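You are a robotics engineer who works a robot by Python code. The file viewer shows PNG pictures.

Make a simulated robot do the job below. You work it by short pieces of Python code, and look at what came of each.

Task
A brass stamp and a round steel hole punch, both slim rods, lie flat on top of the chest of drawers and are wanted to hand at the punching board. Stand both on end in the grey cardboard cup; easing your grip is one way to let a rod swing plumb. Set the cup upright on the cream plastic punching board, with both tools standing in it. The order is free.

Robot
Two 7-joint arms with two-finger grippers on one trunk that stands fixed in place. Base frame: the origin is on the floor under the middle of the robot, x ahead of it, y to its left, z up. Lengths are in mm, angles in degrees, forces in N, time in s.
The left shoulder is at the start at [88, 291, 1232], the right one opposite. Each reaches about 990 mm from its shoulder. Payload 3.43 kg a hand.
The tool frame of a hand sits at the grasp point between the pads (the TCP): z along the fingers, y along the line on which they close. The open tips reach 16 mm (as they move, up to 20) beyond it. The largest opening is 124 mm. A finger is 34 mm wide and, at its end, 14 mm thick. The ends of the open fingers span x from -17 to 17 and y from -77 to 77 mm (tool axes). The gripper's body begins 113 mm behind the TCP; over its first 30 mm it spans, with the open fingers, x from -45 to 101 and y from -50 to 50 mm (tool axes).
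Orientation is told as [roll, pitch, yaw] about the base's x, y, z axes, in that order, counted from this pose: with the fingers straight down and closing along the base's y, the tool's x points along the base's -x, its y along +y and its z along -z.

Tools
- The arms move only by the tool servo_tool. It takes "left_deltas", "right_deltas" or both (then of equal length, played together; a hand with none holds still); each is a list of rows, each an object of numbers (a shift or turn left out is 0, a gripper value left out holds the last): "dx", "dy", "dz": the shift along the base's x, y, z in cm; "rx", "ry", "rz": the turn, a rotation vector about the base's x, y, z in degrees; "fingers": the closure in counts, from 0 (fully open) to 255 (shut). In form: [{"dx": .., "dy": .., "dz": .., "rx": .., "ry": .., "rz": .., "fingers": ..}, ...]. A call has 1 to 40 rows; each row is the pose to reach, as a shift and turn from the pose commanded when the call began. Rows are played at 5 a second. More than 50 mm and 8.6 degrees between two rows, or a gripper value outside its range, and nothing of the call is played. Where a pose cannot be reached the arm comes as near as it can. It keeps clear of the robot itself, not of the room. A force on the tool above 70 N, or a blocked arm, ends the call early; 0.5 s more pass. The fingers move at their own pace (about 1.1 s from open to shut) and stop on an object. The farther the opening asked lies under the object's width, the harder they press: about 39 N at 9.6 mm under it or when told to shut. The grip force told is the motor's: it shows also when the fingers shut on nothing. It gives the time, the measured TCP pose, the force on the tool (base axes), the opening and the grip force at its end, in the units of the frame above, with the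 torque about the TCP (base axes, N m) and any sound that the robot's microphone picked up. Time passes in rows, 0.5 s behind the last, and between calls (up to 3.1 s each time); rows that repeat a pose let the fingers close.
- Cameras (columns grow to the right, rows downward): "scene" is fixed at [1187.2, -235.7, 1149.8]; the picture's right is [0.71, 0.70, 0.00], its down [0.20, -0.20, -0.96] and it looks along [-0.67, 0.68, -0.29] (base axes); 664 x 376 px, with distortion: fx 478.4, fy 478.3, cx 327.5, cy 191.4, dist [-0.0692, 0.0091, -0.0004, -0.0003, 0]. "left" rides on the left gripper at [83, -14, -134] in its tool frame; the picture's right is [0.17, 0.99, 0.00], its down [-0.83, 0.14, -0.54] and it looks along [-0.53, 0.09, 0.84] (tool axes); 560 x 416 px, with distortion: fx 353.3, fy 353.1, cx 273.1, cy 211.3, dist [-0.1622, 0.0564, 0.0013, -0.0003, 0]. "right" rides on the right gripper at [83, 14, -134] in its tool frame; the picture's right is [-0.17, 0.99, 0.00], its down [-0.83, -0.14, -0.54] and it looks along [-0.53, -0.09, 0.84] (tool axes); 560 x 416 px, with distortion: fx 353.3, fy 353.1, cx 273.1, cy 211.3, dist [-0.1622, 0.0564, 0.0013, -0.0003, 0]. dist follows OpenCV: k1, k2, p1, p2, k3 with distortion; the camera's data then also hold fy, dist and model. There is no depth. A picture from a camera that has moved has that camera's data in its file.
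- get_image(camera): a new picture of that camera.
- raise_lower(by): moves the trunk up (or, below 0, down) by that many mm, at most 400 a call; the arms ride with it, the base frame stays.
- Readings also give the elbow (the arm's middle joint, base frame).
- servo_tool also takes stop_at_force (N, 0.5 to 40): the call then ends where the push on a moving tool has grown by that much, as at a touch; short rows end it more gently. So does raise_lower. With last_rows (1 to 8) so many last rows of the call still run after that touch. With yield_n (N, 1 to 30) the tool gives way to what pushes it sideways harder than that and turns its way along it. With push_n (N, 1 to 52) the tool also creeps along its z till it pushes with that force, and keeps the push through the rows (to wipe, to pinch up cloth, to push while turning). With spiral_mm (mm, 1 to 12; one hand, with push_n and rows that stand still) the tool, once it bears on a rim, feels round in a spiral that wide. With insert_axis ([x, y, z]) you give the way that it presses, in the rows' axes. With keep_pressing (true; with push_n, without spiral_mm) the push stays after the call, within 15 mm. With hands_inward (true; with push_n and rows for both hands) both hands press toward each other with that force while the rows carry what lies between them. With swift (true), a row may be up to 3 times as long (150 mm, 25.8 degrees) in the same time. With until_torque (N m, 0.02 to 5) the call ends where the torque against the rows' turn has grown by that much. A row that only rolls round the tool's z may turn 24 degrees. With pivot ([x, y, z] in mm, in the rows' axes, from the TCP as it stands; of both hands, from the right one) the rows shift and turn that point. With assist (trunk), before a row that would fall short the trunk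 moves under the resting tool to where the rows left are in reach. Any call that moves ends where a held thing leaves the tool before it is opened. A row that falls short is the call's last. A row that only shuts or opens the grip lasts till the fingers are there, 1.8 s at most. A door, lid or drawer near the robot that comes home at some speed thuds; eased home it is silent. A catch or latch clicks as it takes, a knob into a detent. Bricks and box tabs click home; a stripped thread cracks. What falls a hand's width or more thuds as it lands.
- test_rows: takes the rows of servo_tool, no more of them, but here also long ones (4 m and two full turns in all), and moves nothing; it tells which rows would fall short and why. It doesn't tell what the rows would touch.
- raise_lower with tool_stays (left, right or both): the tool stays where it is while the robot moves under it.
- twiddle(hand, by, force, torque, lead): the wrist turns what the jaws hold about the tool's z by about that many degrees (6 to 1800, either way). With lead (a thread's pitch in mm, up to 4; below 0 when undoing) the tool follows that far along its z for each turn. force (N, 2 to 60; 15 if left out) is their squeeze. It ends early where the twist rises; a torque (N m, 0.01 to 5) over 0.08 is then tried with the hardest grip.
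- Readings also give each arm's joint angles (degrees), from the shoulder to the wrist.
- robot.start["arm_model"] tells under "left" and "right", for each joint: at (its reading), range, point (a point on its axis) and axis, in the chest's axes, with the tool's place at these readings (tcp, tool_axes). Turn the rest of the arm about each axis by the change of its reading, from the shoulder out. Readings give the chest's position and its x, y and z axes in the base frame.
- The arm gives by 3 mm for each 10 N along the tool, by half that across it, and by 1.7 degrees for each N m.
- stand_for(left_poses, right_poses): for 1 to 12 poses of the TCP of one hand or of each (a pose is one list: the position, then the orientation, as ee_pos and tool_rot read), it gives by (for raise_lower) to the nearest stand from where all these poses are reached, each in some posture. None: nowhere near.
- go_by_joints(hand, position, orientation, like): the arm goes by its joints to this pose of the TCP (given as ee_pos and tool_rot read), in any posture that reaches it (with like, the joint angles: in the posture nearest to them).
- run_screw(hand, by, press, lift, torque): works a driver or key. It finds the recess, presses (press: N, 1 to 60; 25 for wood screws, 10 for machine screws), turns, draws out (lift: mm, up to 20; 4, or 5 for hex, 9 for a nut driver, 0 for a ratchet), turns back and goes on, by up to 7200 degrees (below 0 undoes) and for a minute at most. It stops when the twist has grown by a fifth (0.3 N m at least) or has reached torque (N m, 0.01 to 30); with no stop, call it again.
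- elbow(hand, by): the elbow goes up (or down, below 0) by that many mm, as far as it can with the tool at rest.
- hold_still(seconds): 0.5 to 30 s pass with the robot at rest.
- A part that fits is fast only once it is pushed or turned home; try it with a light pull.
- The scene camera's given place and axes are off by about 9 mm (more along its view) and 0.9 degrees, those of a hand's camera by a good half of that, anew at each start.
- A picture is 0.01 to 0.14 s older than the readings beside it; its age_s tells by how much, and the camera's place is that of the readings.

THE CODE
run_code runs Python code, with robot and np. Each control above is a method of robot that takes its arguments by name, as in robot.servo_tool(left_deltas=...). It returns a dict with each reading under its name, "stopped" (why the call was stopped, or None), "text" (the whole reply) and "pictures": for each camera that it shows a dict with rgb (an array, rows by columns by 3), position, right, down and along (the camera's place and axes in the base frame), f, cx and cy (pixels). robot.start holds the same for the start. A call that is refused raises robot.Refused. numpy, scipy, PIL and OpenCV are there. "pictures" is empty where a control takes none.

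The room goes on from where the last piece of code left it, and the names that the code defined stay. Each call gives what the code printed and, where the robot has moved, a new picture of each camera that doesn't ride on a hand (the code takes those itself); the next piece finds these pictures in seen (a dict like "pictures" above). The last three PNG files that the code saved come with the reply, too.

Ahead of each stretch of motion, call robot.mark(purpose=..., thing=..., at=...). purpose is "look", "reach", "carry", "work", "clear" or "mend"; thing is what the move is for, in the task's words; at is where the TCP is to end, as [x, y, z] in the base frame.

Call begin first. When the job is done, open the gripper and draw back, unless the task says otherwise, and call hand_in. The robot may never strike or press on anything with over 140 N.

Request:
begin()

```text
The code runs in /workdir/runs/start0.
t: 0.0
left_ee_pos: [494.7, 536.2, 1004.6]
left_tool_rot: [0.0, 0.0, 0.1]
left_force: [0.0, 0.9, -0.2]
left_torque: [-0.01, 0.02, -0.01]
left_opening: 124.1
left_gripper_force: 0.0
left_joint angles: [-0.6, 122.7, 23.1, 106.3, -69.1, 22.4, 126.0]
left_elbow: [228.5, 609.8, 1400.0]
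right_ee_pos: [512.0, 22.4, 1008.0]
right_tool_rot: [-0.1, 0.0, 0.0]
right_force: [-0.1, 0.1, 0.1]
right_torque: [0.01, -0.04, 0.01]
right_opening: 123.8
right_gripper_force: 0.2
right_joint angles: [151.0, -2.9, -110.9, 94.1, -65.4, 27.8, -172.5]
right_elbow: [428.6, -241.9, 1407.9]
trunk travel left (down, up): [-387.0, 204.0]
chest position: [70.3, -0.3, 1242.5]
chest axes: [[0.8523, 0.0003, -0.523], [-0.0004, 1.0, 0.0], [0.523, 0.0002, 0.8523]]
at 0 s; pictures: scene
```

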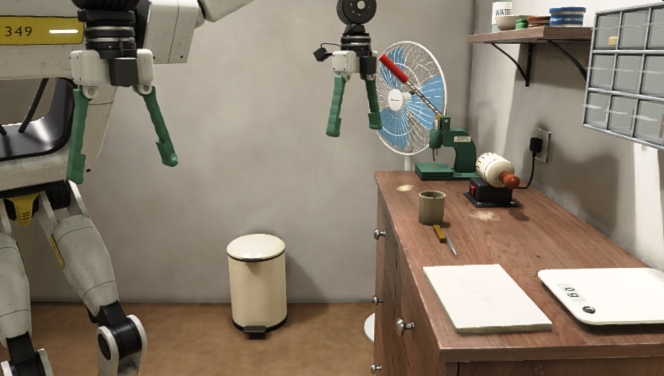

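```python
from PIL import Image
import cv2
print(robot.start.keys())
print(robot.start['arm_model'])
def save(img,name,scale=1,crop=None):
    im=Image.fromarray(np.asarray(img).astype(np.uint8))
    if crop: im=im.crop(crop)
    if scale!=1: im=im.resize((int(im.width*scale),int(im.height*scale)),Image.BICUBIC)
    im.save(name)
P={}
for c in ['scene','left','right']:
    r=robot.get_image(camera=c)
    P[c]=r['pictures'][c]
    print({k:v for k,v in P[c].items() if k!='rgb'})
save(P['scene']['rgb'],'s.png',4,(360,130,664,376))
save(P['left']['rgb'],'l.png',2)
save(P['right']['rgb'],'r.png',2)
```

```text
dict_keys(['stopped', 'text', 't', 'left_ee_pos', 'left_tool_rot', 'left_force', 'left_torque', 'left_opening', 'left_gripper_force', 'left_joint angles', 'left_elbow', 'right_ee_pos', 'right_tool_rot', 'right_force', 'right_torque', 'right_opening', 'right_gripper_force', 'right_joint angles', 'right_elbow', 'trunk travel left (down, up)', 'chest position', 'chest axes', 'pictures', 'arm_model'])
{'left': {'at': [-0.57, 122.7, 23.07, 106.27, -69.13, 22.37, 126.01], 'range': [[-66.0, 170.0], [-23.0, 147.0], [-147.0, 147.0], [2.0, 144.0], [-84.0, 84.0], [-115.0, 115.0], [-172.0, 172.0]], 'point': [[20.0, 216.1, 0.0], [20.0, 291.0, 0.0], [20.6, 388.1, 62.4], [51.7, 608.0, 218.2], [303.4, 511.3, 280.7], [357.5, 536.0, 226.9], [386.3, 536.0, 180.0]], 'axis': [[0.0, -1.0, 0.0], [1.0, 0.0, -0.0099], [-0.0053, -0.8415, -0.5403], [0.3842, 0.4971, -0.778], [-0.2638, -0.7484, -0.6085], [-0.6899, 0.5873, -0.4233], [-0.523, 0.0, 0.8523]], 'slides': [False, False, False, False, False, False, False], 'tcp': [485.7, 536.0, 18.0], 'tool_axes': [[-0.8523, -0.0008, -0.523], [-0.0007, 1.0, -0.0004], [0.523, 0.0, -0.8523]]}, 'right': {'at': [150.98, -2.89, -110.9, 94.07, -65.44, 27.76, -172.46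], 'range': [[-66.0, 170.0], [-23.0, 147.0], [-147.0, 147.0], [2.0, 144.0], [-84.0, 84.0], [-115.0, 115.0], [-172.0, 172.0]], 'point': [[20.0, -216.0, 0.0], [20.0, -291.0, 0.0], [75.9, -285.1, 100.8], [215.7, -241.6, 329.2], [301.7, 17.0, 280.9], [370.5, 21.9, 239.8], [399.3, 21.9, 192.9]], 'axis': [[0.0, -1.0, 0.0], [0.8745, 0.0, -0.4851], [0.4845, 0.0504, 0.8733], [-0.8256, 0.3563, 0.4375], [0.5038, 0.1164, 0.856], [-0.1122, 0.9913, -0.0688], [0.5233, 0.0, -0.8521]], 'slides': [False, False, False, False, False, False, False], 'tcp': [498.7, 21.9, 31.0], 'tool_axes': [[-0.8521, -0.0003, -0.5233], [-0.0003, 1.0, -0.0001], [0.5233, 0.0, -0.8521]]}}
{'position': array([1187.2, -235.7, 1149.8]), 'right': array([0.711 , 0.7032, 0.    ]), 'down': array([ 0.2007, -0.2029, -0.9584]), 'along': array([-0.6739,  0.6815, -0.2854]), 'f': 478.4, 'cx': 327.5, 'cy': 191.4, 'fy': 478.3, 'dist': array([-0.0692,  0.0091, -0.0004, -0.0003,  0.    ]), 'model': 'radial', 'age_s': 0.036}
{'position': array([ 410.3,  523. , 1137.4]), 'right': array([-1.667e-01,  9.860e-01,  5.000e-04]), 'down': array([0.8314, 0.1403, 0.5377]), 'along': array([ 0.53  ,  0.0901, -0.8432]), 'f': 353.3, 'cx': 273.1, 'cy': 211.3, 'fy': 353.1, 'dist': array([-0.1622,  0.0564,  0.0013, -0.0003,  0.    ]), 'model': 'radial', 'age_s': 0.037}
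{'position': array([ 427.7,   37.2, 1142.1]), 'right': array([ 1.661e-01,  9.861e-01, -4.000e-04]), 'down': array([ 0.831 , -0.1398,  0.5383]), 'along': array([ 0.5309, -0.0897, -0.8428]), 'f': 353.3, 'cx': 273.1, 'cy': 211.3, 'fy': 353.1, 'dist': array([-0.1622,  0.0564,  0.0013, -0.0003,  0.    ]), 'model': 'radial', 'age_s': 0.043}
at 0 s; pictures: s.png, l.png, r.png
```

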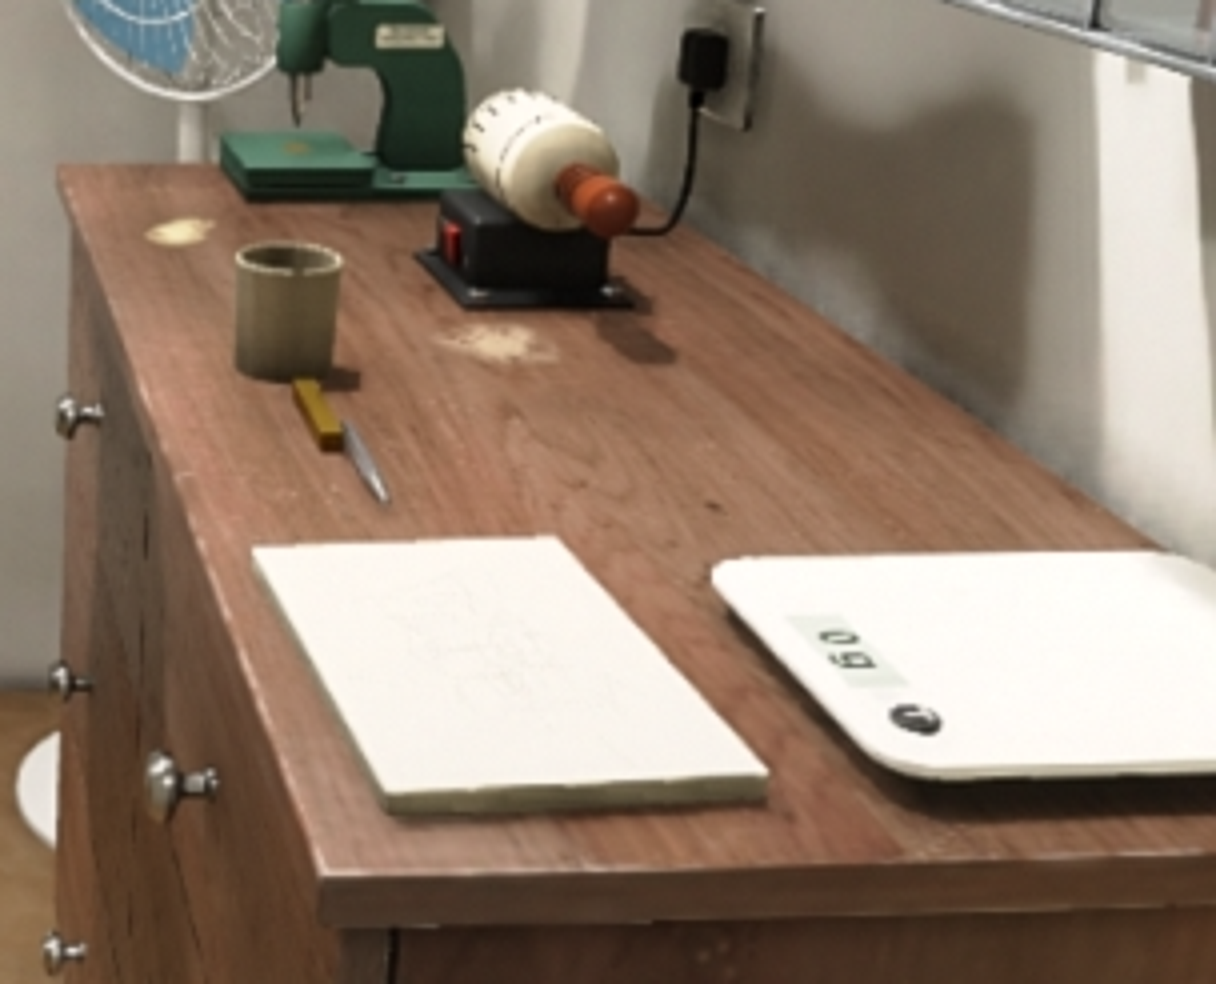

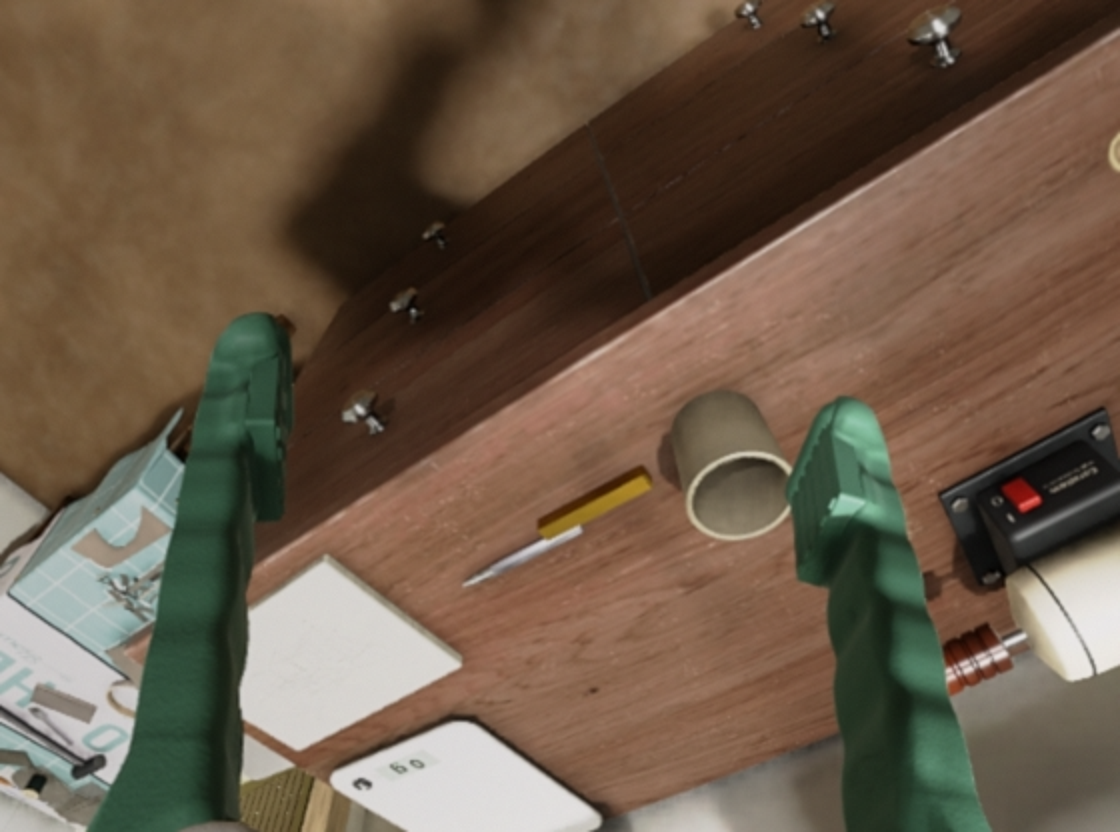

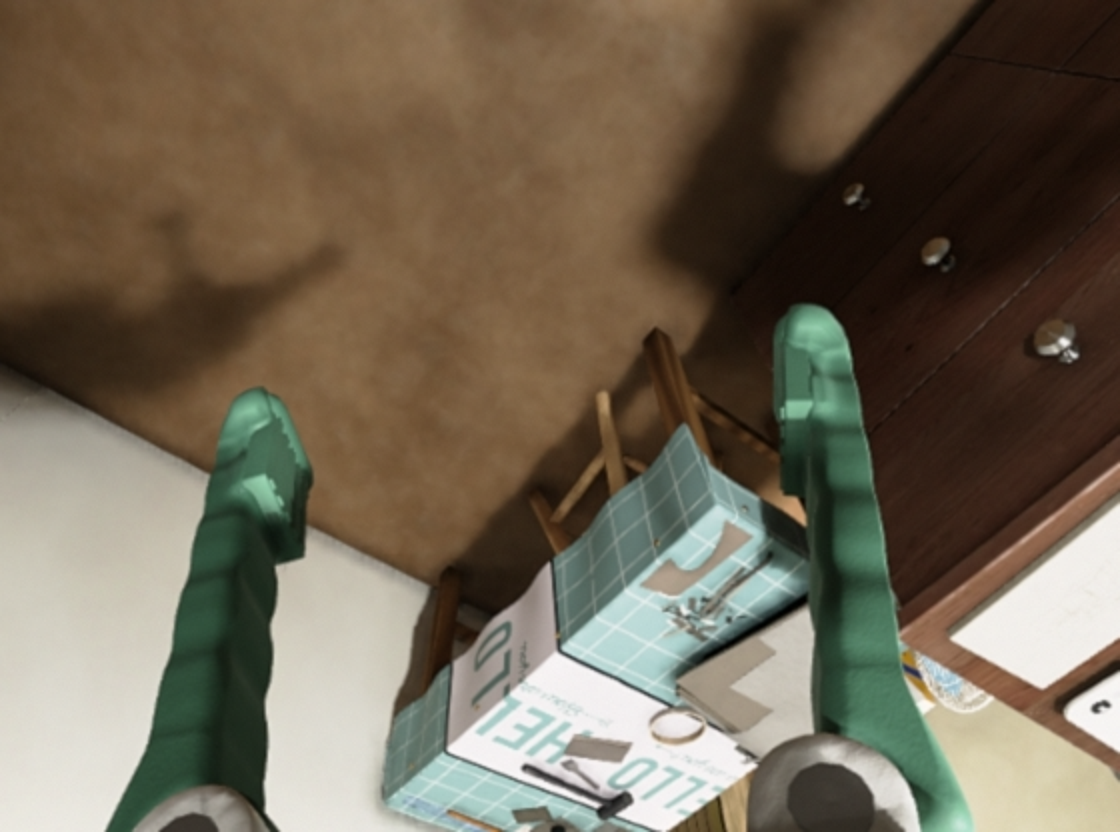

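```python
def K(c): return np.array([[c['f'],0,c['cx']],[0,c.get('fy',c['f']),c['cy']],[0,0,1]])
def ray(c,uv):
    p=cv2.undistortPointsIter(np.array([[uv]],float),K(c),np.array(c['dist']),None,None,(3,100,1e-9))[0,0]
    d=p[0]*np.array(c['right'])+p[1]*np.array(c['down'])+np.array(c['along'])
    return np.array(c['position'],float),d/np.linalg.norm(d)
def proj(c,X):
    X=np.atleast_2d(X).astype(float)-np.array(c['position'])
    Y=np.stack([X@np.array(c['right']),X@np.array(c['down']),X@np.array(c['along'])],1)
    return cv2.projectPoints(Y,np.zeros(3),np.zeros(3),K(c),np.array(c['dist']))[0][:,0]
def onz(c,uv,z):
    o,d=ray(c,uv); return o+d*(z-o[2])/d[2]
def tri(*obs):
    A=np.zeros((3,3));b=np.zeros(3);R=[]
    for c,uv in obs:
        o,d=ray(c,uv);M=np.eye(3)-np.outer(d,d);A+=M;b+=M@o;R.append((M,o))
    X=np.linalg.solve(A,b)
    return X.round(1),[round(float(np.linalg.norm(M@(X-o))),1) for M,o in R]
save(P['scene']['rgb'],'s.png',10,(405,180,485,270))
save(P['left']['rgb'],'l.png',6,(220,180,410,310))
```

```text
at 0 s; pictures: s.png, l.png
```

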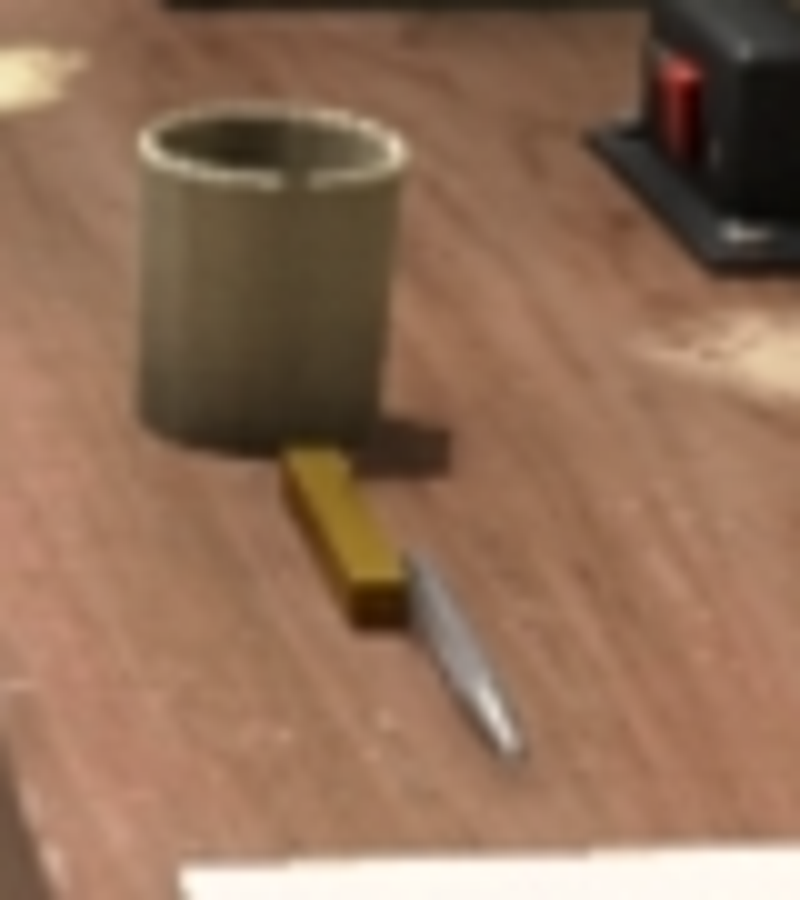

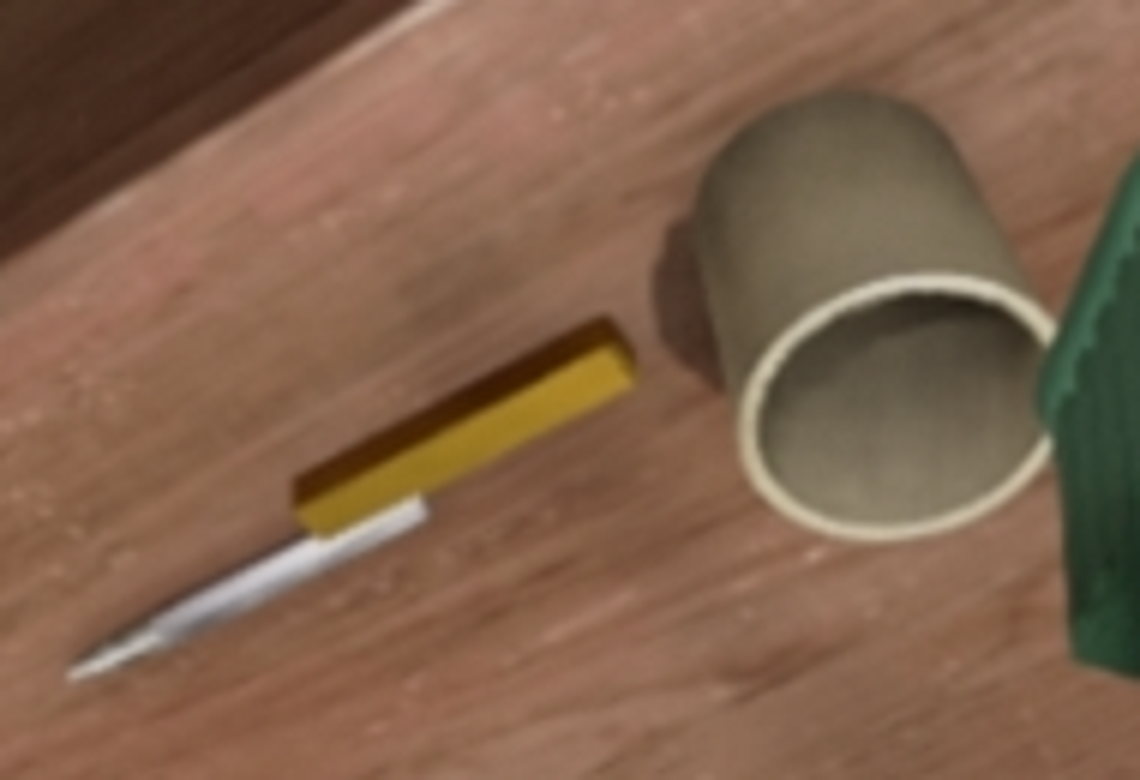

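```python
S,L,R_=P['scene'],P['left'],P['right']
def cs(x,y,x0,y0,s): return (x0+x/s-0.5,y0+y/s-0.5)
sp=lambda x,y:cs(x,y,405,180,10)
lp=lambda x,y:cs(x,y,220,180,6)
s4=lambda x,y:cs(x,y,360,130,4)
l2=lambda x,y:cs(x,y,0,0,2)
print('cup rim',tri((S,sp(273,146)),(L,lp(905,407))))
print('punch tip',tri((S,sp(514,752)),(L,lp(70,676))))
print('punch end',tri((S,sp(412,555)),(L,lp(422,508))))
print('stamp near top',tri((S,sp(378,582)),(L,lp(311,524))))
print('stamp far top',tri((S,sp(311,448)),(L,lp(624,363))))
print('board c1',tri((S,s4(252,549)),(L,l2(326,559))))
print('board c2',tri((S,s4(555,537)),(L,l2(461,663))))
print('board c3',tri((S,s4(768,772)),(L,l2(298,750)),(R_,l2(1041,689))))
print('board c4',tri((S,s4(386,795)),(R_,l2(950,637))))
print('button',tri((S,s4(916,718)),(L,l2(362,783))))
```

```text
cup rim (array([627.7, 667.9, 835.5]), [0.9, 0.9])
punch tip (array([778.7, 524.4, 779.1]), [1.3, 1.3])
punch end (array([712.4, 596.3, 780. ]), [1.1, 1.1])
stamp near top (array([718.8, 572.4, 782.7]), [1.1, 1.1])
stamp far top (array([665.2, 630.7, 781.8]), [0.5, 0.5])
board c1 (array([767.6, 427.8, 783.1]), [0.7, 0.7])
board c2 (array([859.8, 531.2, 784.1]), [0.7, 0.7])
board c3 (array([1007.3,  394.4,  785.5]), [2.4, 4.7, 4.9])
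board c4 (array([912.9, 289.7, 783.4]), [2.6, 2.6])
button (array([1036. ,  456.6,  795.1]), [1.8, 1.8])
at 0 s; pictures: none, as the robot has not moved
```

```python
def circ(pts):
    p=np.array(pts)[:,:2];A=np.c_[2*p,np.ones(len(p))];b=(p**2).sum(1);s=np.linalg.lstsq(A,b,rcond=None)[0]
    r=np.sqrt(s[2]+s[0]**2+s[1]**2);return s[:2].round(1),round(r,1),(np.linalg.norm(p-s[:2],axis=1)-r).round(1)
print(circ([onz(L,lp(*q),835.5) for q in [(738,430),(770,355),(850,290),(930,272),(1010,291),(1045,462),(980,515),(870,543),(780,510)]]))
print(circ([onz(L,lp(*q),835.5) for q in [(758,430),(790,355),(860,305),(930,291),(1005,309),(1030,455),(970,500),(880,523),(790,492)]]))
for z in (770,773,776): print(z,circ([onz(L,lp(*q),z) for q in [(694,220),(710,165),(760,115),(840,88),(900,103),(945,140)]]), circ([onz(S,sp(*q),z) for q in [(139,410),(165,440),(230,455),(280,457),(350,445),(381,420)]]))
for n,q,z in [('stamp top',(297,511),783),('',(325,538),783),('',(612,347),783),('',(636,379),783),('stamp bot',(294,482),772),('',(606,314),772),('punch tip',(68,677),777),('end',(422,508),778),('end',(416,494),780),('end',(429,520),780),('sh',(165,625),777)]:
    print(n,onz(L,lp(*q),z).round(1))
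for n,q in [('edge',(58,166)),('edge',(320,876)),('back',(640,195)),('back',(1150,540)),('motor base',(416,257)),('',(463,306)),('',(636,306)),('press',(245,200)),('scale',(715,585))]:
    print(n,onz(S,s4(*q),773).round(0))
print('edge',onz(L,l2(260,572),773),onz(L,l2(1110,37),773))
print('switch',tri((S,s4(451,243)),(L,l2(1022,493))))
save(S['rgb'],'s.png',2)
```

```text
(array([630. , 669.5]), np.float64(31.2), array([ 0.1, -0.7,  0.2,  0.5, -0.1, -0.2, -0.3,  0.6, -0.1]))
(array([629.6, 669.3]), np.float64(27.2), array([ 0.4, -0.3, -0.1, -0. ,  0.1,  0.4, -0.5, -0.1,  0. ]))
770 (array([627.3, 666.8]), np.float64(27.8), array([ 0.2, -0.2, -0.3,  0.5, -0.2, -0. ])) (array([627.6, 667. ]), np.float64(27.6), array([-1. ,  1.2,  0.4, -0.5, -1.3,  1.1]))
773 (array([625.6, 665.6]), np.float64(27.6), array([ 0.2, -0.2, -0.3,  0.5, -0.2, -0. ])) (array([632. , 659.9]), np.float64(27.4), array([-1. ,  1.2,  0.4, -0.5, -1.3,  1.1]))
776 (array([623.8, 664.5]), np.float64(27.3), array([ 0.2, -0.2, -0.3,  0.5, -0.2, -0. ])) (array([636.4, 652.7]), np.float64(27.2), array([-1. ,  1.2,  0.4, -0.5, -1.3,  1.1]))
stamp top [716.5 569.5 783. ]
 [723.3 576.9 783. ]
 [661.1 627.1 783. ]
 [668.5 634.2 783. ]
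stamp bot [717.6 568.9 772. ]
 [660.6 627.  772. ]
punch tip [782.8 524.7 777. ]
end [715.3 597.5 778. ]
end [709.8 595.  780. ]
end [716.8 599.3 780. ]
sh [761.7 545.5 777. ]
edge [242. 933. 773.]
edge [913. 251. 773.]
back [ 618. 1180.  773.]
back [1057.  743.  773.]
motor base [577. 909. 773.]
 [653. 834. 773.]
 [732. 912. 773.]
press [409. 952. 773.]
scale [924. 555. 773.]
edge [801.58037349 375.75221291 773.        ] [368.11082336 799.0683172  773.        ]
switch (array([622. , 871.9, 800.8]), [1.0, 1.0])
at 0 s; pictures: s.png
```

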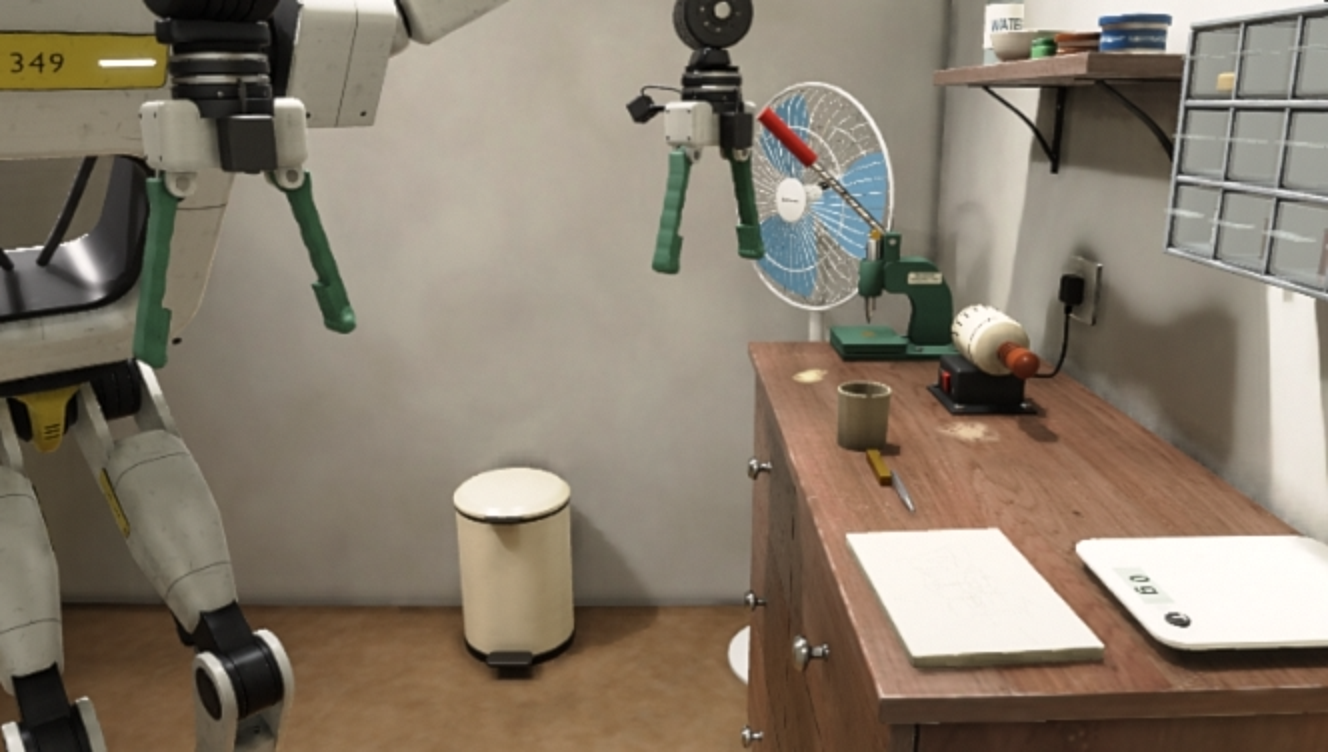

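```python
save(S['rgb'],'s.png',8,(55,40,195,195))
save(L['rgb'],'l.png',7,(380,185,470,320))
save(R_['rgb'],'r.png',7,(85,180,175,315))
```

```text
at 0 s; pictures: s.png, l.png, r.png
```

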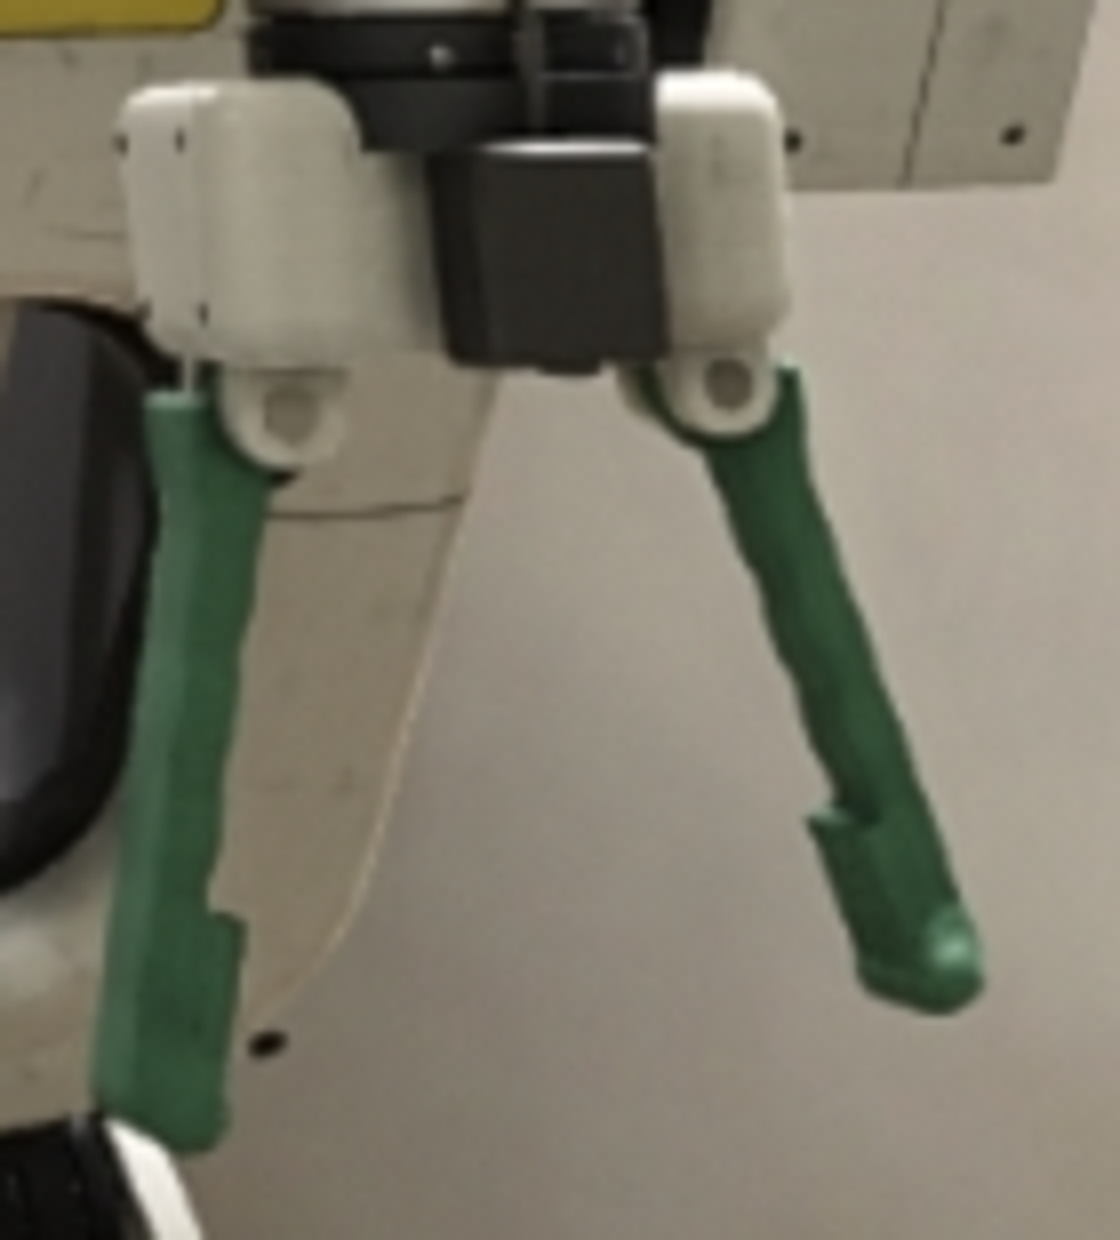

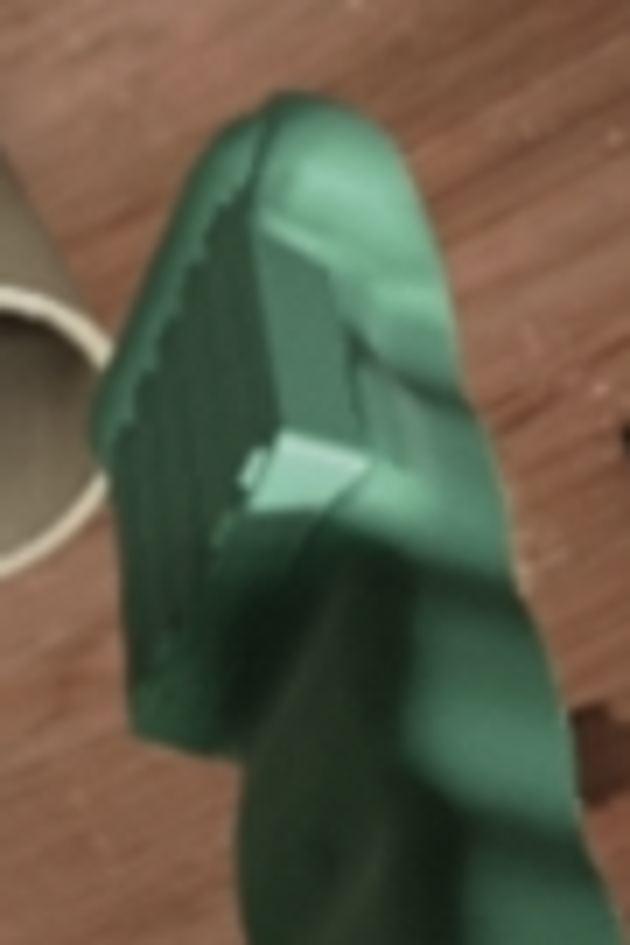

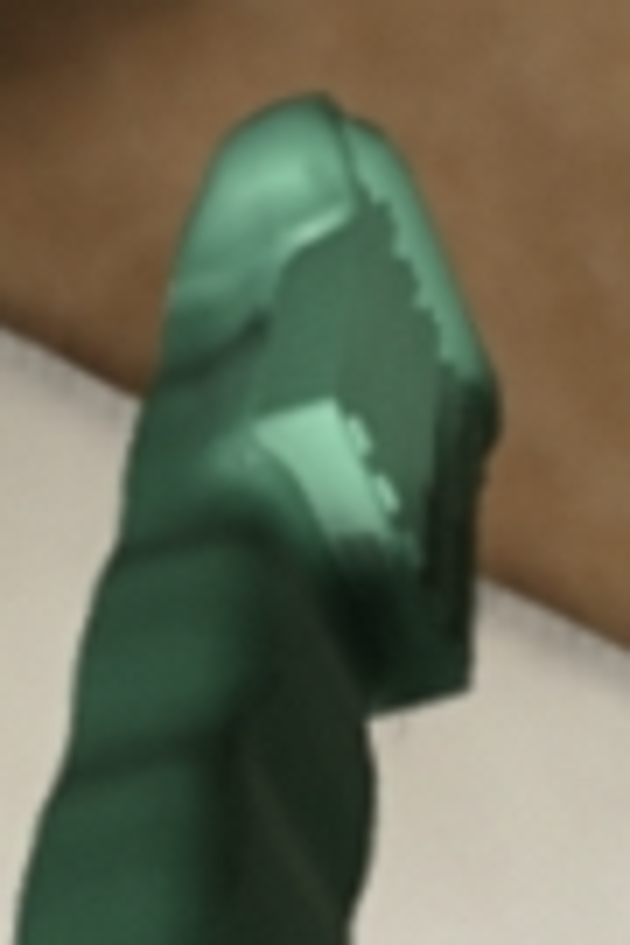

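```python
from scipy.spatial.transform import Rotation as Rot, Slerp
R0=np.diag([-1.,1,-1])
def rpy2R(a): return Rot.from_euler('xyz',a,degrees=True).as_matrix()@R0
def R2rpy(R): return Rot.from_matrix(R@R0).as_euler('xyz',degrees=True)
def Rh(head,down):
    # fingers point to heading head, pitched down by down; camera on the upper / forward side
    h=np.radians(head);d=np.radians(down)
    z=np.array([np.cos(h)*np.cos(d),np.sin(h)*np.cos(d),-np.sin(d)])
    x=np.array([np.cos(h)*np.sin(d),np.sin(h)*np.sin(d),np.cos(d)])
    return np.c_[x,np.cross(z,x),z]
def pose(p,R): return [float(v) for v in list(p)+list(R2rpy(R))]
print(R2rpy(Rh(134,90)))
st=robot.start
def rows_from(poses,p0,Rc):
    out=[]
    for q in poses:
        p,R=q[0],q[1]
        d=(np.array(p,float)-p0)/10; rv=Rot.from_matrix(R@Rc.T).as_rotvec(degrees=True)
        r=dict(dx=d[0],dy=d[1],dz=d[2],rx=rv[0],ry=rv[1],rz=rv[2]); r={k:float(v) for k,v in r.items()}
        if len(q)>2 and q[2] is not None: r['fingers']=float(q[2])
        out.append(r)
    return out
p0=np.array(st['left_ee_pos']);Rc=rpy2R(st['left_tool_rot'])
G1=([668,627,792],Rh(134,90));G2=([718,592,792],Rh(133,90))
for nm,ps in [('grasps',[G1,G2]),('ins134',[([628,667,850],Rh(134,17))]),('ins100',[([628,667,850],Rh(100,17))]),('ins60',[([628,667,850],Rh(60,17))]),('board90',[([880,415,830],Rh(90,90))]),('board45',[([880,415,830],Rh(30,45))]),('board45b',[([880,415,830],Rh(70,45))])]:
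    print(nm,robot.stand_for(left_poses=[pose(*q) for q in ps])['text'])
for h in (134,110,90,70):
    print(h,robot.test_rows(left_deltas=rows_from([([668,627,900],Rh(134,90)),G1,([668,627,900],Rh(134,90)),([628,667,930],Rh(h,17)),([628,667,850],Rh(h,17))],p0,Rc))['text'])
```

```text
[  0.   0. -46.]
grasps by: -300.0
ins134 by: -300.0
ins100 by: -200.0
ins60 by: 0.0
board90 by: None
board45 by: -300.0
board45b by: -300.0
134 left hand would fall short: row 4, 5 (row 4: joint 2 at its end (1 is at the shoulder); short by 59.0 mm and 69.0 degrees; the last pose is in reach with the trunk moved by -250.0 mm; with assist the robot looks for a place from which the rows are in reach)
110 left hand would fall short: row 4, 5 (row 4: joint 2 at its end (1 is at the shoulder); short by 56.0 mm and 69.0 degrees; another posture of the arm reaches the last pose; with assist the robot looks for a place from which the rows are in reach)
90 left hand would fall short: row 4, 5 (row 4: joint 2, 5 at its end (1 is at the shoulder); short by 36.0 mm and 52.0 degrees; another posture of the arm reaches the last pose; with assist the robot looks for a place from which the rows are in reach)
70 left hand would fall short: row 4, 5 (row 4: joint 2, 5 at its end (1 is at the shoulder); short by 7.0 mm and 12.0 degrees; another posture of the arm reaches the last pose; with assist the robot looks for a place from which the rows are in reach)
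at 0 s; pictures: scene
```

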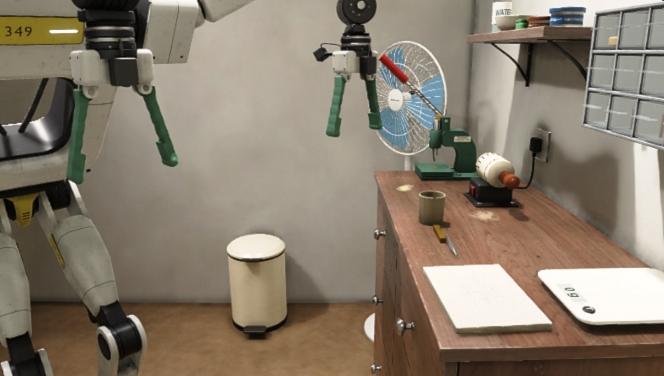

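```python
from scipy.optimize import least_squares
AM=st['arm_model']
def fk(q,side='left',chest=None,pts=False):
    m=AM[side];R=np.eye(3);t=np.zeros(3);PP=[]
    for i in range(7):
        a=np.array(m['axis'][i]);a=a/np.linalg.norm(a);p=np.array(m['point'][i])
        PP.append(R@p+t)
        Ri=Rot.from_rotvec(a*np.radians(q[i]-m['at'][i])).as_matrix()
        t=t+R@(p-Ri@p);R=R@Ri
    P_=R@np.array(m['tcp'])+t;Rt=R@np.array(m['tool_axes']).T
    cp,ca=chest if chest else (np.array(st['chest position']),np.array(st['chest axes']).T)
    if pts: return [cp+ca@x for x in PP]
    return cp+ca@P_,ca@Rt
q0=np.array(st['left_joint angles'])
print(fk(q0)); print(np.round(fk(q0,pts=True)))
def ik(p,R,qs,chest=None,w=0.02,side='left'):
    rg=np.array(AM[side]['range']);mid=rg.mean(1);half=(rg[:,1]-rg[:,0])/2
    def f(q):
        a,b=fk(q,side,chest)
        return np.r_[a-p,3*Rot.from_matrix(b@R.T).as_rotvec(degrees=True),w*(q-qs)]
    s=least_squares(f,np.clip(qs,rg[:,0]+1,rg[:,1]-1),bounds=(rg[:,0],rg[:,1]))
    return s.x,np.linalg.norm(s.fun[:6])
for nm,g in [('G1',G1),('G2',G2)]:
    q,e=ik(np.array(g[0]),g[1],q0);print(nm,q.round(),round(e,1))
print(robot.test_rows(left_deltas=rows_from([G2],p0,Rc))['text'])
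print(robot.test_rows(left_deltas=rows_from([G1],p0,Rc)))
```

```text
(array([ 493.42001235,  535.38284505, 1003.68386281]), array([[-9.99944647e-01, -1.40063437e-04, -2.59184467e-04],
       [-9.43130770e-05,  9.99999990e-01, -9.13674656e-04],
       [ 2.59305273e-04, -8.74908916e-04, -9.99943851e-01]]))
[[  87.  216. 1232.]
 [  87.  291. 1232.]
 [ 120.  388. 1285.]
 [ 228.  608. 1401.]
 [ 475.  511. 1323.]
 [ 493.  536. 1249.]
 [ 493.  536. 1194.]]
G1 [-51. 146.  13.  47. -25.  47.  83.] 0.0
G2 [-58. 147.  36.  37. -46.  39.  65.] 15.9
left hand would fall short: row 1 (row 1: joint 2 at its end (1 is at the shoulder); short by 39.0 mm and 6.0 degrees; another posture of the arm reaches the last pose; with assist the robot looks for a place from which the rows are in reach)
{'stopped': None, 'text': 'every row is in reach', 'every row is in reach': '', 'pictures': {}}
at 0 s; pictures: scene
```

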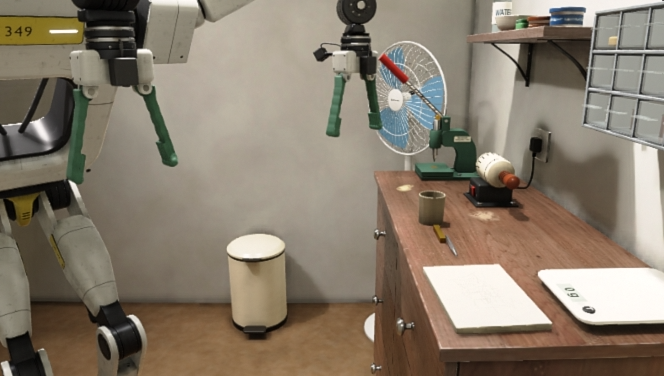

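```python
import time
t=time.time()
for x in (600,650,680,700,720,740,760,780,800,830,860):
    print(x,[robot.stand_for(left_poses=[pose([x,592,z],Rh(134,90))])['text'] for z in (792,900)])
print(time.time()-t)
allp=[G1,G2,([718,592,880],Rh(133,90)),([628,667,850],Rh(90,17)),([628,667,930],Rh(90,17)),([628,667,810],Rh(70,35)),([880,415,825],Rh(30,35)),([880,415,870],Rh(30,35))]
print(robot.stand_for(left_poses=[pose(*q) for q in allp])['text'])
for j4 in (2,10,20,30,40,50,60):
    q=q0.copy();q[3]=j4;pp=fk(q,pts=True);print(j4,np.linalg.norm(pp[5]-pp[1]))
```

```text
600 ['by: -100.0', 'by: 0.0']
650 ['by: -200.0', 'by: -200.0']
680 ['by: -300.0', 'by: -200.0']
700 ['by: -300.0', 'by: -200.0']
720 ['by: -300.0', 'by: -200.0']
740 ['by: -300.0', 'by: -100.0']
760 ['by: -300.0', 'by: None']
780 ['by: None', 'by: None']
800 ['by: None', 'by: None']
830 ['by: None', 'by: None']
860 ['by: None', 'by: None']
2.3525545597076416
by: -200.0
2 693.4400797749704
10 695.4199253500636
20 693.2506624941987
30 685.939965354881
40 673.547926162788
50 656.1767764775669
60 633.9708070475467
at 0 s; pictures: scene
```

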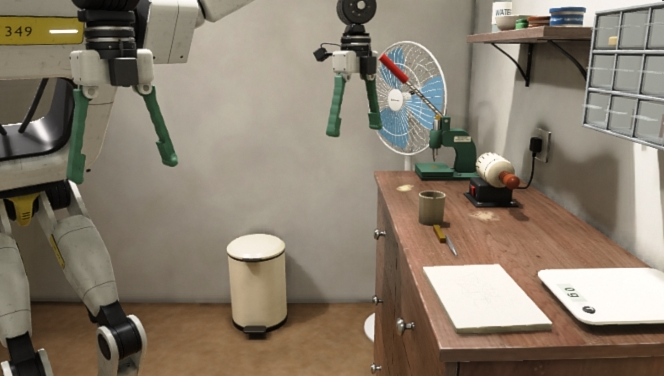

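```python
CA=np.array(st['chest axes']).T;CP=np.array(st['chest position'])
def interp(A,B,n):
    sl=Slerp([0,1],Rot.from_matrix([A[1],B[1]]))
    return [(np.array(A[0])*(1-s)+np.array(B[0])*s,sl(s).as_matrix()) for s in np.linspace(0,1,n+1)[1:]]
def follow(path,q,chest,n=4,verbose=True):
    A=fk(q,'left',chest)
    for nm,B in path:
        for g in interp(A,B,n): q,e=ik(g[0],g[1],q,chest)
        A=B
        if verbose: print('  ',nm,q.round(),round(e,1),'elbow',fk(q,'left',chest,True)[3].round())
    return q
for dz in (-150,-200,-250):
  for h in (100,75):
    ch=(CP+[0,0,dz],CA);print(dz,h)
    follow([('stay',(p0,Rc)),('G1',G1),('up',([668,627,880],G1[1])),('over',([628,667,920],Rh(h,17))),('in',([628,667,850],Rh(h,17))),('G2up',([718,592,850],G2[1])),('G2',G2),('over',([628,667,920],Rh(h,17))),('cup',([628,667,810],Rh(h,35))),('board',([880,415,825],Rh(20,35)))],q0,ch,3)
```

```text
-150 100
   stay [ 11. 132.  24.  97. -82.  38. 116.] 0.0 elbow [ 207.  568. 1323.]
   G1 [-34. 145.  14.  53. -45.  50.  70.] 0.0 elbow [ 392.  503. 1188.]
   up [-32. 147.  22.  42. -69.  53.  49.] 1.3 elbow [ 394.  490. 1205.]
   over [-25. 147.  26.  85. -84. -17.  43.] 64.6 elbow [ 380.  489. 1238.]
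   in [-36. 147.  29.  80. -84. -20.  46.] 60.2 elbow [ 403.  487. 1186.]
   G2up [-37. 147.  36.  40. -70.  42.  51.] 16.1 elbow [ 407.  484. 1178.]
   G2 [-43. 147.  35.  40. -63.  42.  55.] 12.6 elbow [ 414.  485. 1148.]
   over [-25. 147.  26.  85. -84. -17.  43.] 64.6 elbow [ 380.  489. 1238.]
   cup [-41. 147.  36.  70. -84. -11.  42.] 22.0 elbow [ 412.  485. 1159.]
   board [-47. 147.  57.  74. -39. -32. -33.] 0.0 elbow [ 422.  478. 1130.]
-150 75
   stay [ 11. 132.  24.  97. -82.  38. 116.] 0.0 elbow [ 207.  568. 1323.]
   G1 [-34. 145.  14.  53. -45.  50.  70.] 0.0 elbow [ 392.  503. 1188.]
   up [-32. 147.  22.  42. -69.  53.  49.] 1.3 elbow [ 394.  490. 1205.]
   over [-24. 147.  23.  97. -84. -33.  44.] 17.7 elbow [ 377.  490. 1242.]
   in [-35. 147.  25.  93. -84. -36.  48.] 16.8 elbow [ 401.  489. 1188.]
   G2up [-37. 147.  36.  40. -70.  42.  51.] 16.1 elbow [ 407.  484. 1178.]
   G2 [-43. 147.  35.  40. -63.  42.  55.] 12.6 elbow [ 414.  485. 1148.]
   over [-24. 147.  23.  97. -84. -33.  44.] 17.7 elbow [ 377.  490. 1242.]
   cup [-33. 143.  28.  89. -75. -25.  37.] 0.0 elbow [ 387.  508. 1191.]
   board [-47. 147.  57.  74. -39. -32. -33.] 0.0 elbow [ 422.  478. 1130.]
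-200 100
   stay [ 14. 138.  21.  92. -84.  45. 111.] 0.0 elbow [ 204.  539. 1304.]
   G1 [-29. 147.  11.  53. -48.  54.  67.] 0.0 elbow [ 387.  495. 1164.]
   up [-27. 147.  24.  41. -76.  52.  44.] 8.2 elbow [ 385.  489. 1177.]
   over [-19. 147.  24.  87. -84. -16.  40.] 68.4 elbow [ 359.  490. 1221.]
   in [-28. 147.  26.  84. -84. -18.  44.] 63.3 elbow [ 387.  488. 1174.]
   G2up [-33. 147.  38.  39. -75.  41.  48.] 21.2 elbow [ 399.  484. 1152.]
   G2 [-38. 147.  36.  40. -69.  42.  52.] 15.5 elbow [ 408.  485. 1124.]
   over [-19. 147.  24.  87. -84. -16.  40.] 68.4 elbow [ 359.  490. 1221.]
   cup [-33. 147.  32.  74. -84.  -8.  41.] 25.6 elbow [ 399.  486. 1150.]
   board [-42. 147.  56.  76. -43. -29. -31.] 0.0 elbow [ 415.  478. 1112.]
-200 75
   stay [ 14. 138.  21.  92. -84.  45. 111.] 0.0 elbow [ 204.  539. 1304.]
   G1 [-29. 147.  11.  53. -48.  54.  67.] 0.0 elbow [ 387.  495. 1164.]
   up [-27. 147.  24.  41. -76.  52.  44.] 8.2 elbow [ 385.  489. 1177.]
   over [-17. 147.  21.  99. -84. -30.  40.] 18.4 elbow [ 355.  490. 1225.]
   in [-27. 147.  23.  96. -84. -34.  46.] 17.5 elbow [ 384.  490. 1177.]
   G2up [-33. 147.  38.  39. -75.  41.  47.] 21.2 elbow [ 399.  484. 1152.]
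   G2 [-38. 147.  36.  40. -69.  42.  52.] 15.5 elbow [ 408.  485. 1124.]
   over [-17. 147.  21.  99. -84. -30.  40.] 18.4 elbow [ 355.  490. 1225.]
   cup [-27. 144.  26.  92. -77. -22.  35.] 0.0 elbow [ 373.  508. 1176.]
   board [-42. 147.  56.  76. -43. -29. -31.] 0.0 elbow [ 415.  478. 1112.]
-250 100
   stay [ 16. 147.  14.  85. -84.  54. 104.] 0.0 elbow [ 204.  497. 1287.]
   G1 [-31. 147.  23.  42. -71.  53.  48.] 2.8 elbow [ 392.  490. 1110.]
   up [-24. 147.  27.  39. -82.  49.  39.] 16.9 elbow [ 375.  488. 1148.]
   over [-12. 147.  23.  88. -84. -15.  36.] 72.7 elbow [ 337.  490. 1198.]
   in [-21. 147.  24.  86. -84. -16.  41.] 66.8 elbow [ 368.  489. 1158.]
   G2up [-29. 147.  41.  38. -81.  39.  44.] 27.9 elbow [ 391.  483. 1124.]
   G2 [-34. 147.  38.  40. -74.  41.  48.] 20.2 elbow [ 401.  484. 1098.]
   over [-12. 147.  23.  88. -84. -15.  36.] 72.7 elbow [ 337.  490. 1198.]
   cup [-26. 147.  29.  77. -84.  -6.  39.] 30.4 elbow [ 381.  487. 1137.]
   board [-37. 147.  57.  76. -48. -26. -30.] 0.0 elbow [ 408.  478. 1089.]
-250 75
   stay [ 16. 147.  14.  85. -84.  54. 104.] 0.0 elbow [ 204.  497. 1287.]
   G1 [-31. 147.  23.  42. -71.  53.  48.] 2.8 elbow [ 392.  490. 1110.]
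   up [-24. 147.  27.  39. -82.  49.  39.] 16.9 elbow [ 375.  488. 1148.]
   over [-11. 147.  21. 100. -84. -28.  35.] 19.3 elbow [ 332.  491. 1204.]
   in [-20. 147.  22.  99. -84. -31.  42.] 18.1 elbow [ 364.  490. 1163.]
   G2up [-29. 147.  41.  38. -81.  39.  44.] 27.9 elbow [ 391.  483. 1124.]
   G2 [-34. 147.  38.  40. -74.  41.  48.] 20.2 elbow [ 401.  484. 1098.]
   over [-11. 147.  21. 100. -84. -28.  35.] 19.3 elbow [ 332.  491. 1204.]
   cup [-20. 144.  25.  93. -78. -19.  32.] 0.0 elbow [ 356.  506. 1157.]
   board [-37. 147.  57.  76. -48. -26. -30.] 0.0 elbow [ 408.  478. 1089.]
at 0 s; pictures: none, as the robot has not moved
```

```python
rg=np.array(AM['left']['range'])
def ikm(p,R,qs,chest):
    mid=rg.mean(1);half=(rg[:,1]-rg[:,0])/2
    def f(q):
        a,b=fk(q,'left',chest)
        return np.r_[a-p,3*Rot.from_matrix(b@R.T).as_rotvec(degrees=True),2*((q-mid)/half)**3]
    s=least_squares(f,np.clip(qs,rg[:,0]+1,rg[:,1]-1),bounds=(rg[:,0],rg[:,1]),max_nfev=120)
    return s.x,np.linalg.norm(s.fun[:6])
for dz in (0,-100,-200):
    ch=(CP+[0,0,dz],CA);print(dz)
    for seed in ([130,40,-60,40,0,60,0],):
        q=np.array(seed,float)
        for nm,g in [('pre',([660,620,900],G1[1])),('G1',G1),('over110',([628,667,920],Rh(110,17))),('in110',([628,667,850],Rh(110,17))),('over90',([628,667,920],Rh(90,17))),('in90',([628,667,850],Rh(90,17))),('in70',([628,667,850],Rh(70,17))),('G2up',([718,592,850],G2[1])),('G2',G2),('cup',([628,667,810],Rh(70,35))),('board',([880,415,825],Rh(20,35)))]:
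            q,e=ikm(np.array(g[0]),g[1],q,ch);print('  ',nm,q.round(),round(e,1),'elbow',fk(q,'left',ch,True)[3].round())
```

```text
0
   pre [ 132.   41. -129.   41.  -74.   29.   46.] 0.0 elbow [ 393.  524. 1267.]
   G1 [ 117.   34. -135.   27.  -61.   39.   49.] 0.1 elbow [ 416.  488. 1185.]
   over110 [ 123.   22. -147.   46.  -84.  -10.   41.] 57.0 elbow [ 451.  420. 1214.]
   in110 [  92.   25.  -53.   24.  -50. -105.  -20.] 0.0 elbow [ 411.  427. 1072.]
   over90 [  81.   49.  -62.   80.   -5. -112.  -68.] 0.0 elbow [ 304.  563. 1065.]
   in90 [  78.   45.  -65.   71.   -8. -106.  -59.] 0.0 elbow [ 311.  541. 1041.]
   in70 [ 80.  56. -74.  87. -25. -95. -43.] 0.0 elbow [ 272.  594. 1080.]
   G2up [ 94.  26.  17.  28. -46. -95. -32.] 0.0 elbow [ 403.  471. 1102.]
   G2 [ 89.  25.  14.  28. -27. -89. -49.] 0.0 elbow [ 396.  459. 1073.]
   cup [ 62.  51. -37.  85. -34. -86. -54.] 0.0 elbow [ 237.  580. 1024.]
   board [ 90.  34. -72.  63. -16. -47. -86.] 0.0 elbow [ 380.  481. 1067.]
-100
   pre [ 144.   37. -142.   42.  -78.   40.   44.] 0.1 elbow [ 390.  509. 1231.]
   G1 [ 130.   38. -133.   35.  -72.   35.   44.] 0.1 elbow [ 406.  507. 1156.]
   over110 [ 141.   30. -147.   64.  -84.  -12.   40.] 81.4 elbow [ 419.  468. 1219.]
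   in110 [ 129.   25. -147.   53.  -84.  -11.   42.] 64.7 elbow [ 443.  439. 1153.]
   over90 [ 145.   34. -147.   80.  -84.  -25.   39.] 51.7 elbow [ 400.  492. 1236.]
   in90 [ 133.   30. -147.   72.  -84.  -25.   44.] 37.6 elbow [ 428.  466. 1177.]
   in70 [ 136.   37. -147.   90.  -84.  -46.   45.] 15.6 elbow [ 400.  511. 1187.]
   G2up [ 132.   26. -147.   24.  -71.   51.   45.] 6.6 elbow [ 439.  447. 1166.]
   G2 [ 125.   26. -147.   22.  -65.   51.   50.] 4.5 elbow [ 441.  445. 1129.]
   cup [ 132.   48. -129.   88.  -81.  -43.   27.] 0.0 elbow [ 361.  561. 1160.]
   board [ 96.  38. -65.  72. -32. -53. -80.] 0.0 elbow [ 384.  503. 1005.]
-200
   pre [ 154.   35. -147.   41.  -84.   43.   40.] 10.0 elbow [ 376.  497. 1184.]
   G1 [ 142.   35. -147.   36.  -75.   45.   43.] 0.1 elbow [ 403.  495. 1119.]
   over110 [ 154.   34. -147.   71.  -84.  -13.   33.] 102.6 elbow [ 379.  490. 1187.]
   in110 [ 145.   31. -147.   67.  -84.  -12.   39.] 88.2 elbow [ 407.  476. 1142.]
   over90 [ 159.   38. -147.   85.  -84.  -24.   30.] 67.7 elbow [ 354.  514. 1200.]
   in90 [ 149.   36. -147.   82.  -84.  -25.   37.] 57.0 elbow [ 386.  501. 1157.]
   in70 [ 152.   44. -147.   99.  -84.  -44.   34.] 27.7 elbow [ 350.  543. 1158.]
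   G2up [ 141.   26. -147.   25.  -81.   49.   39.] 15.4 elbow [ 428.  447. 1126.]
   G2 [ 136.   27. -147.   24.  -75.   50.   42.] 9.6 elbow [ 435.  447. 1092.]
   cup [ 149.   47. -139.   94.  -84.  -34.   27.] 0.0 elbow [ 346.  556. 1141.]
   board [100.  37. -52.  74. -49. -58. -77.] 0.0 elbow [396. 500. 932.]
at 0 s; pictures: none, as the robot has not moved
```

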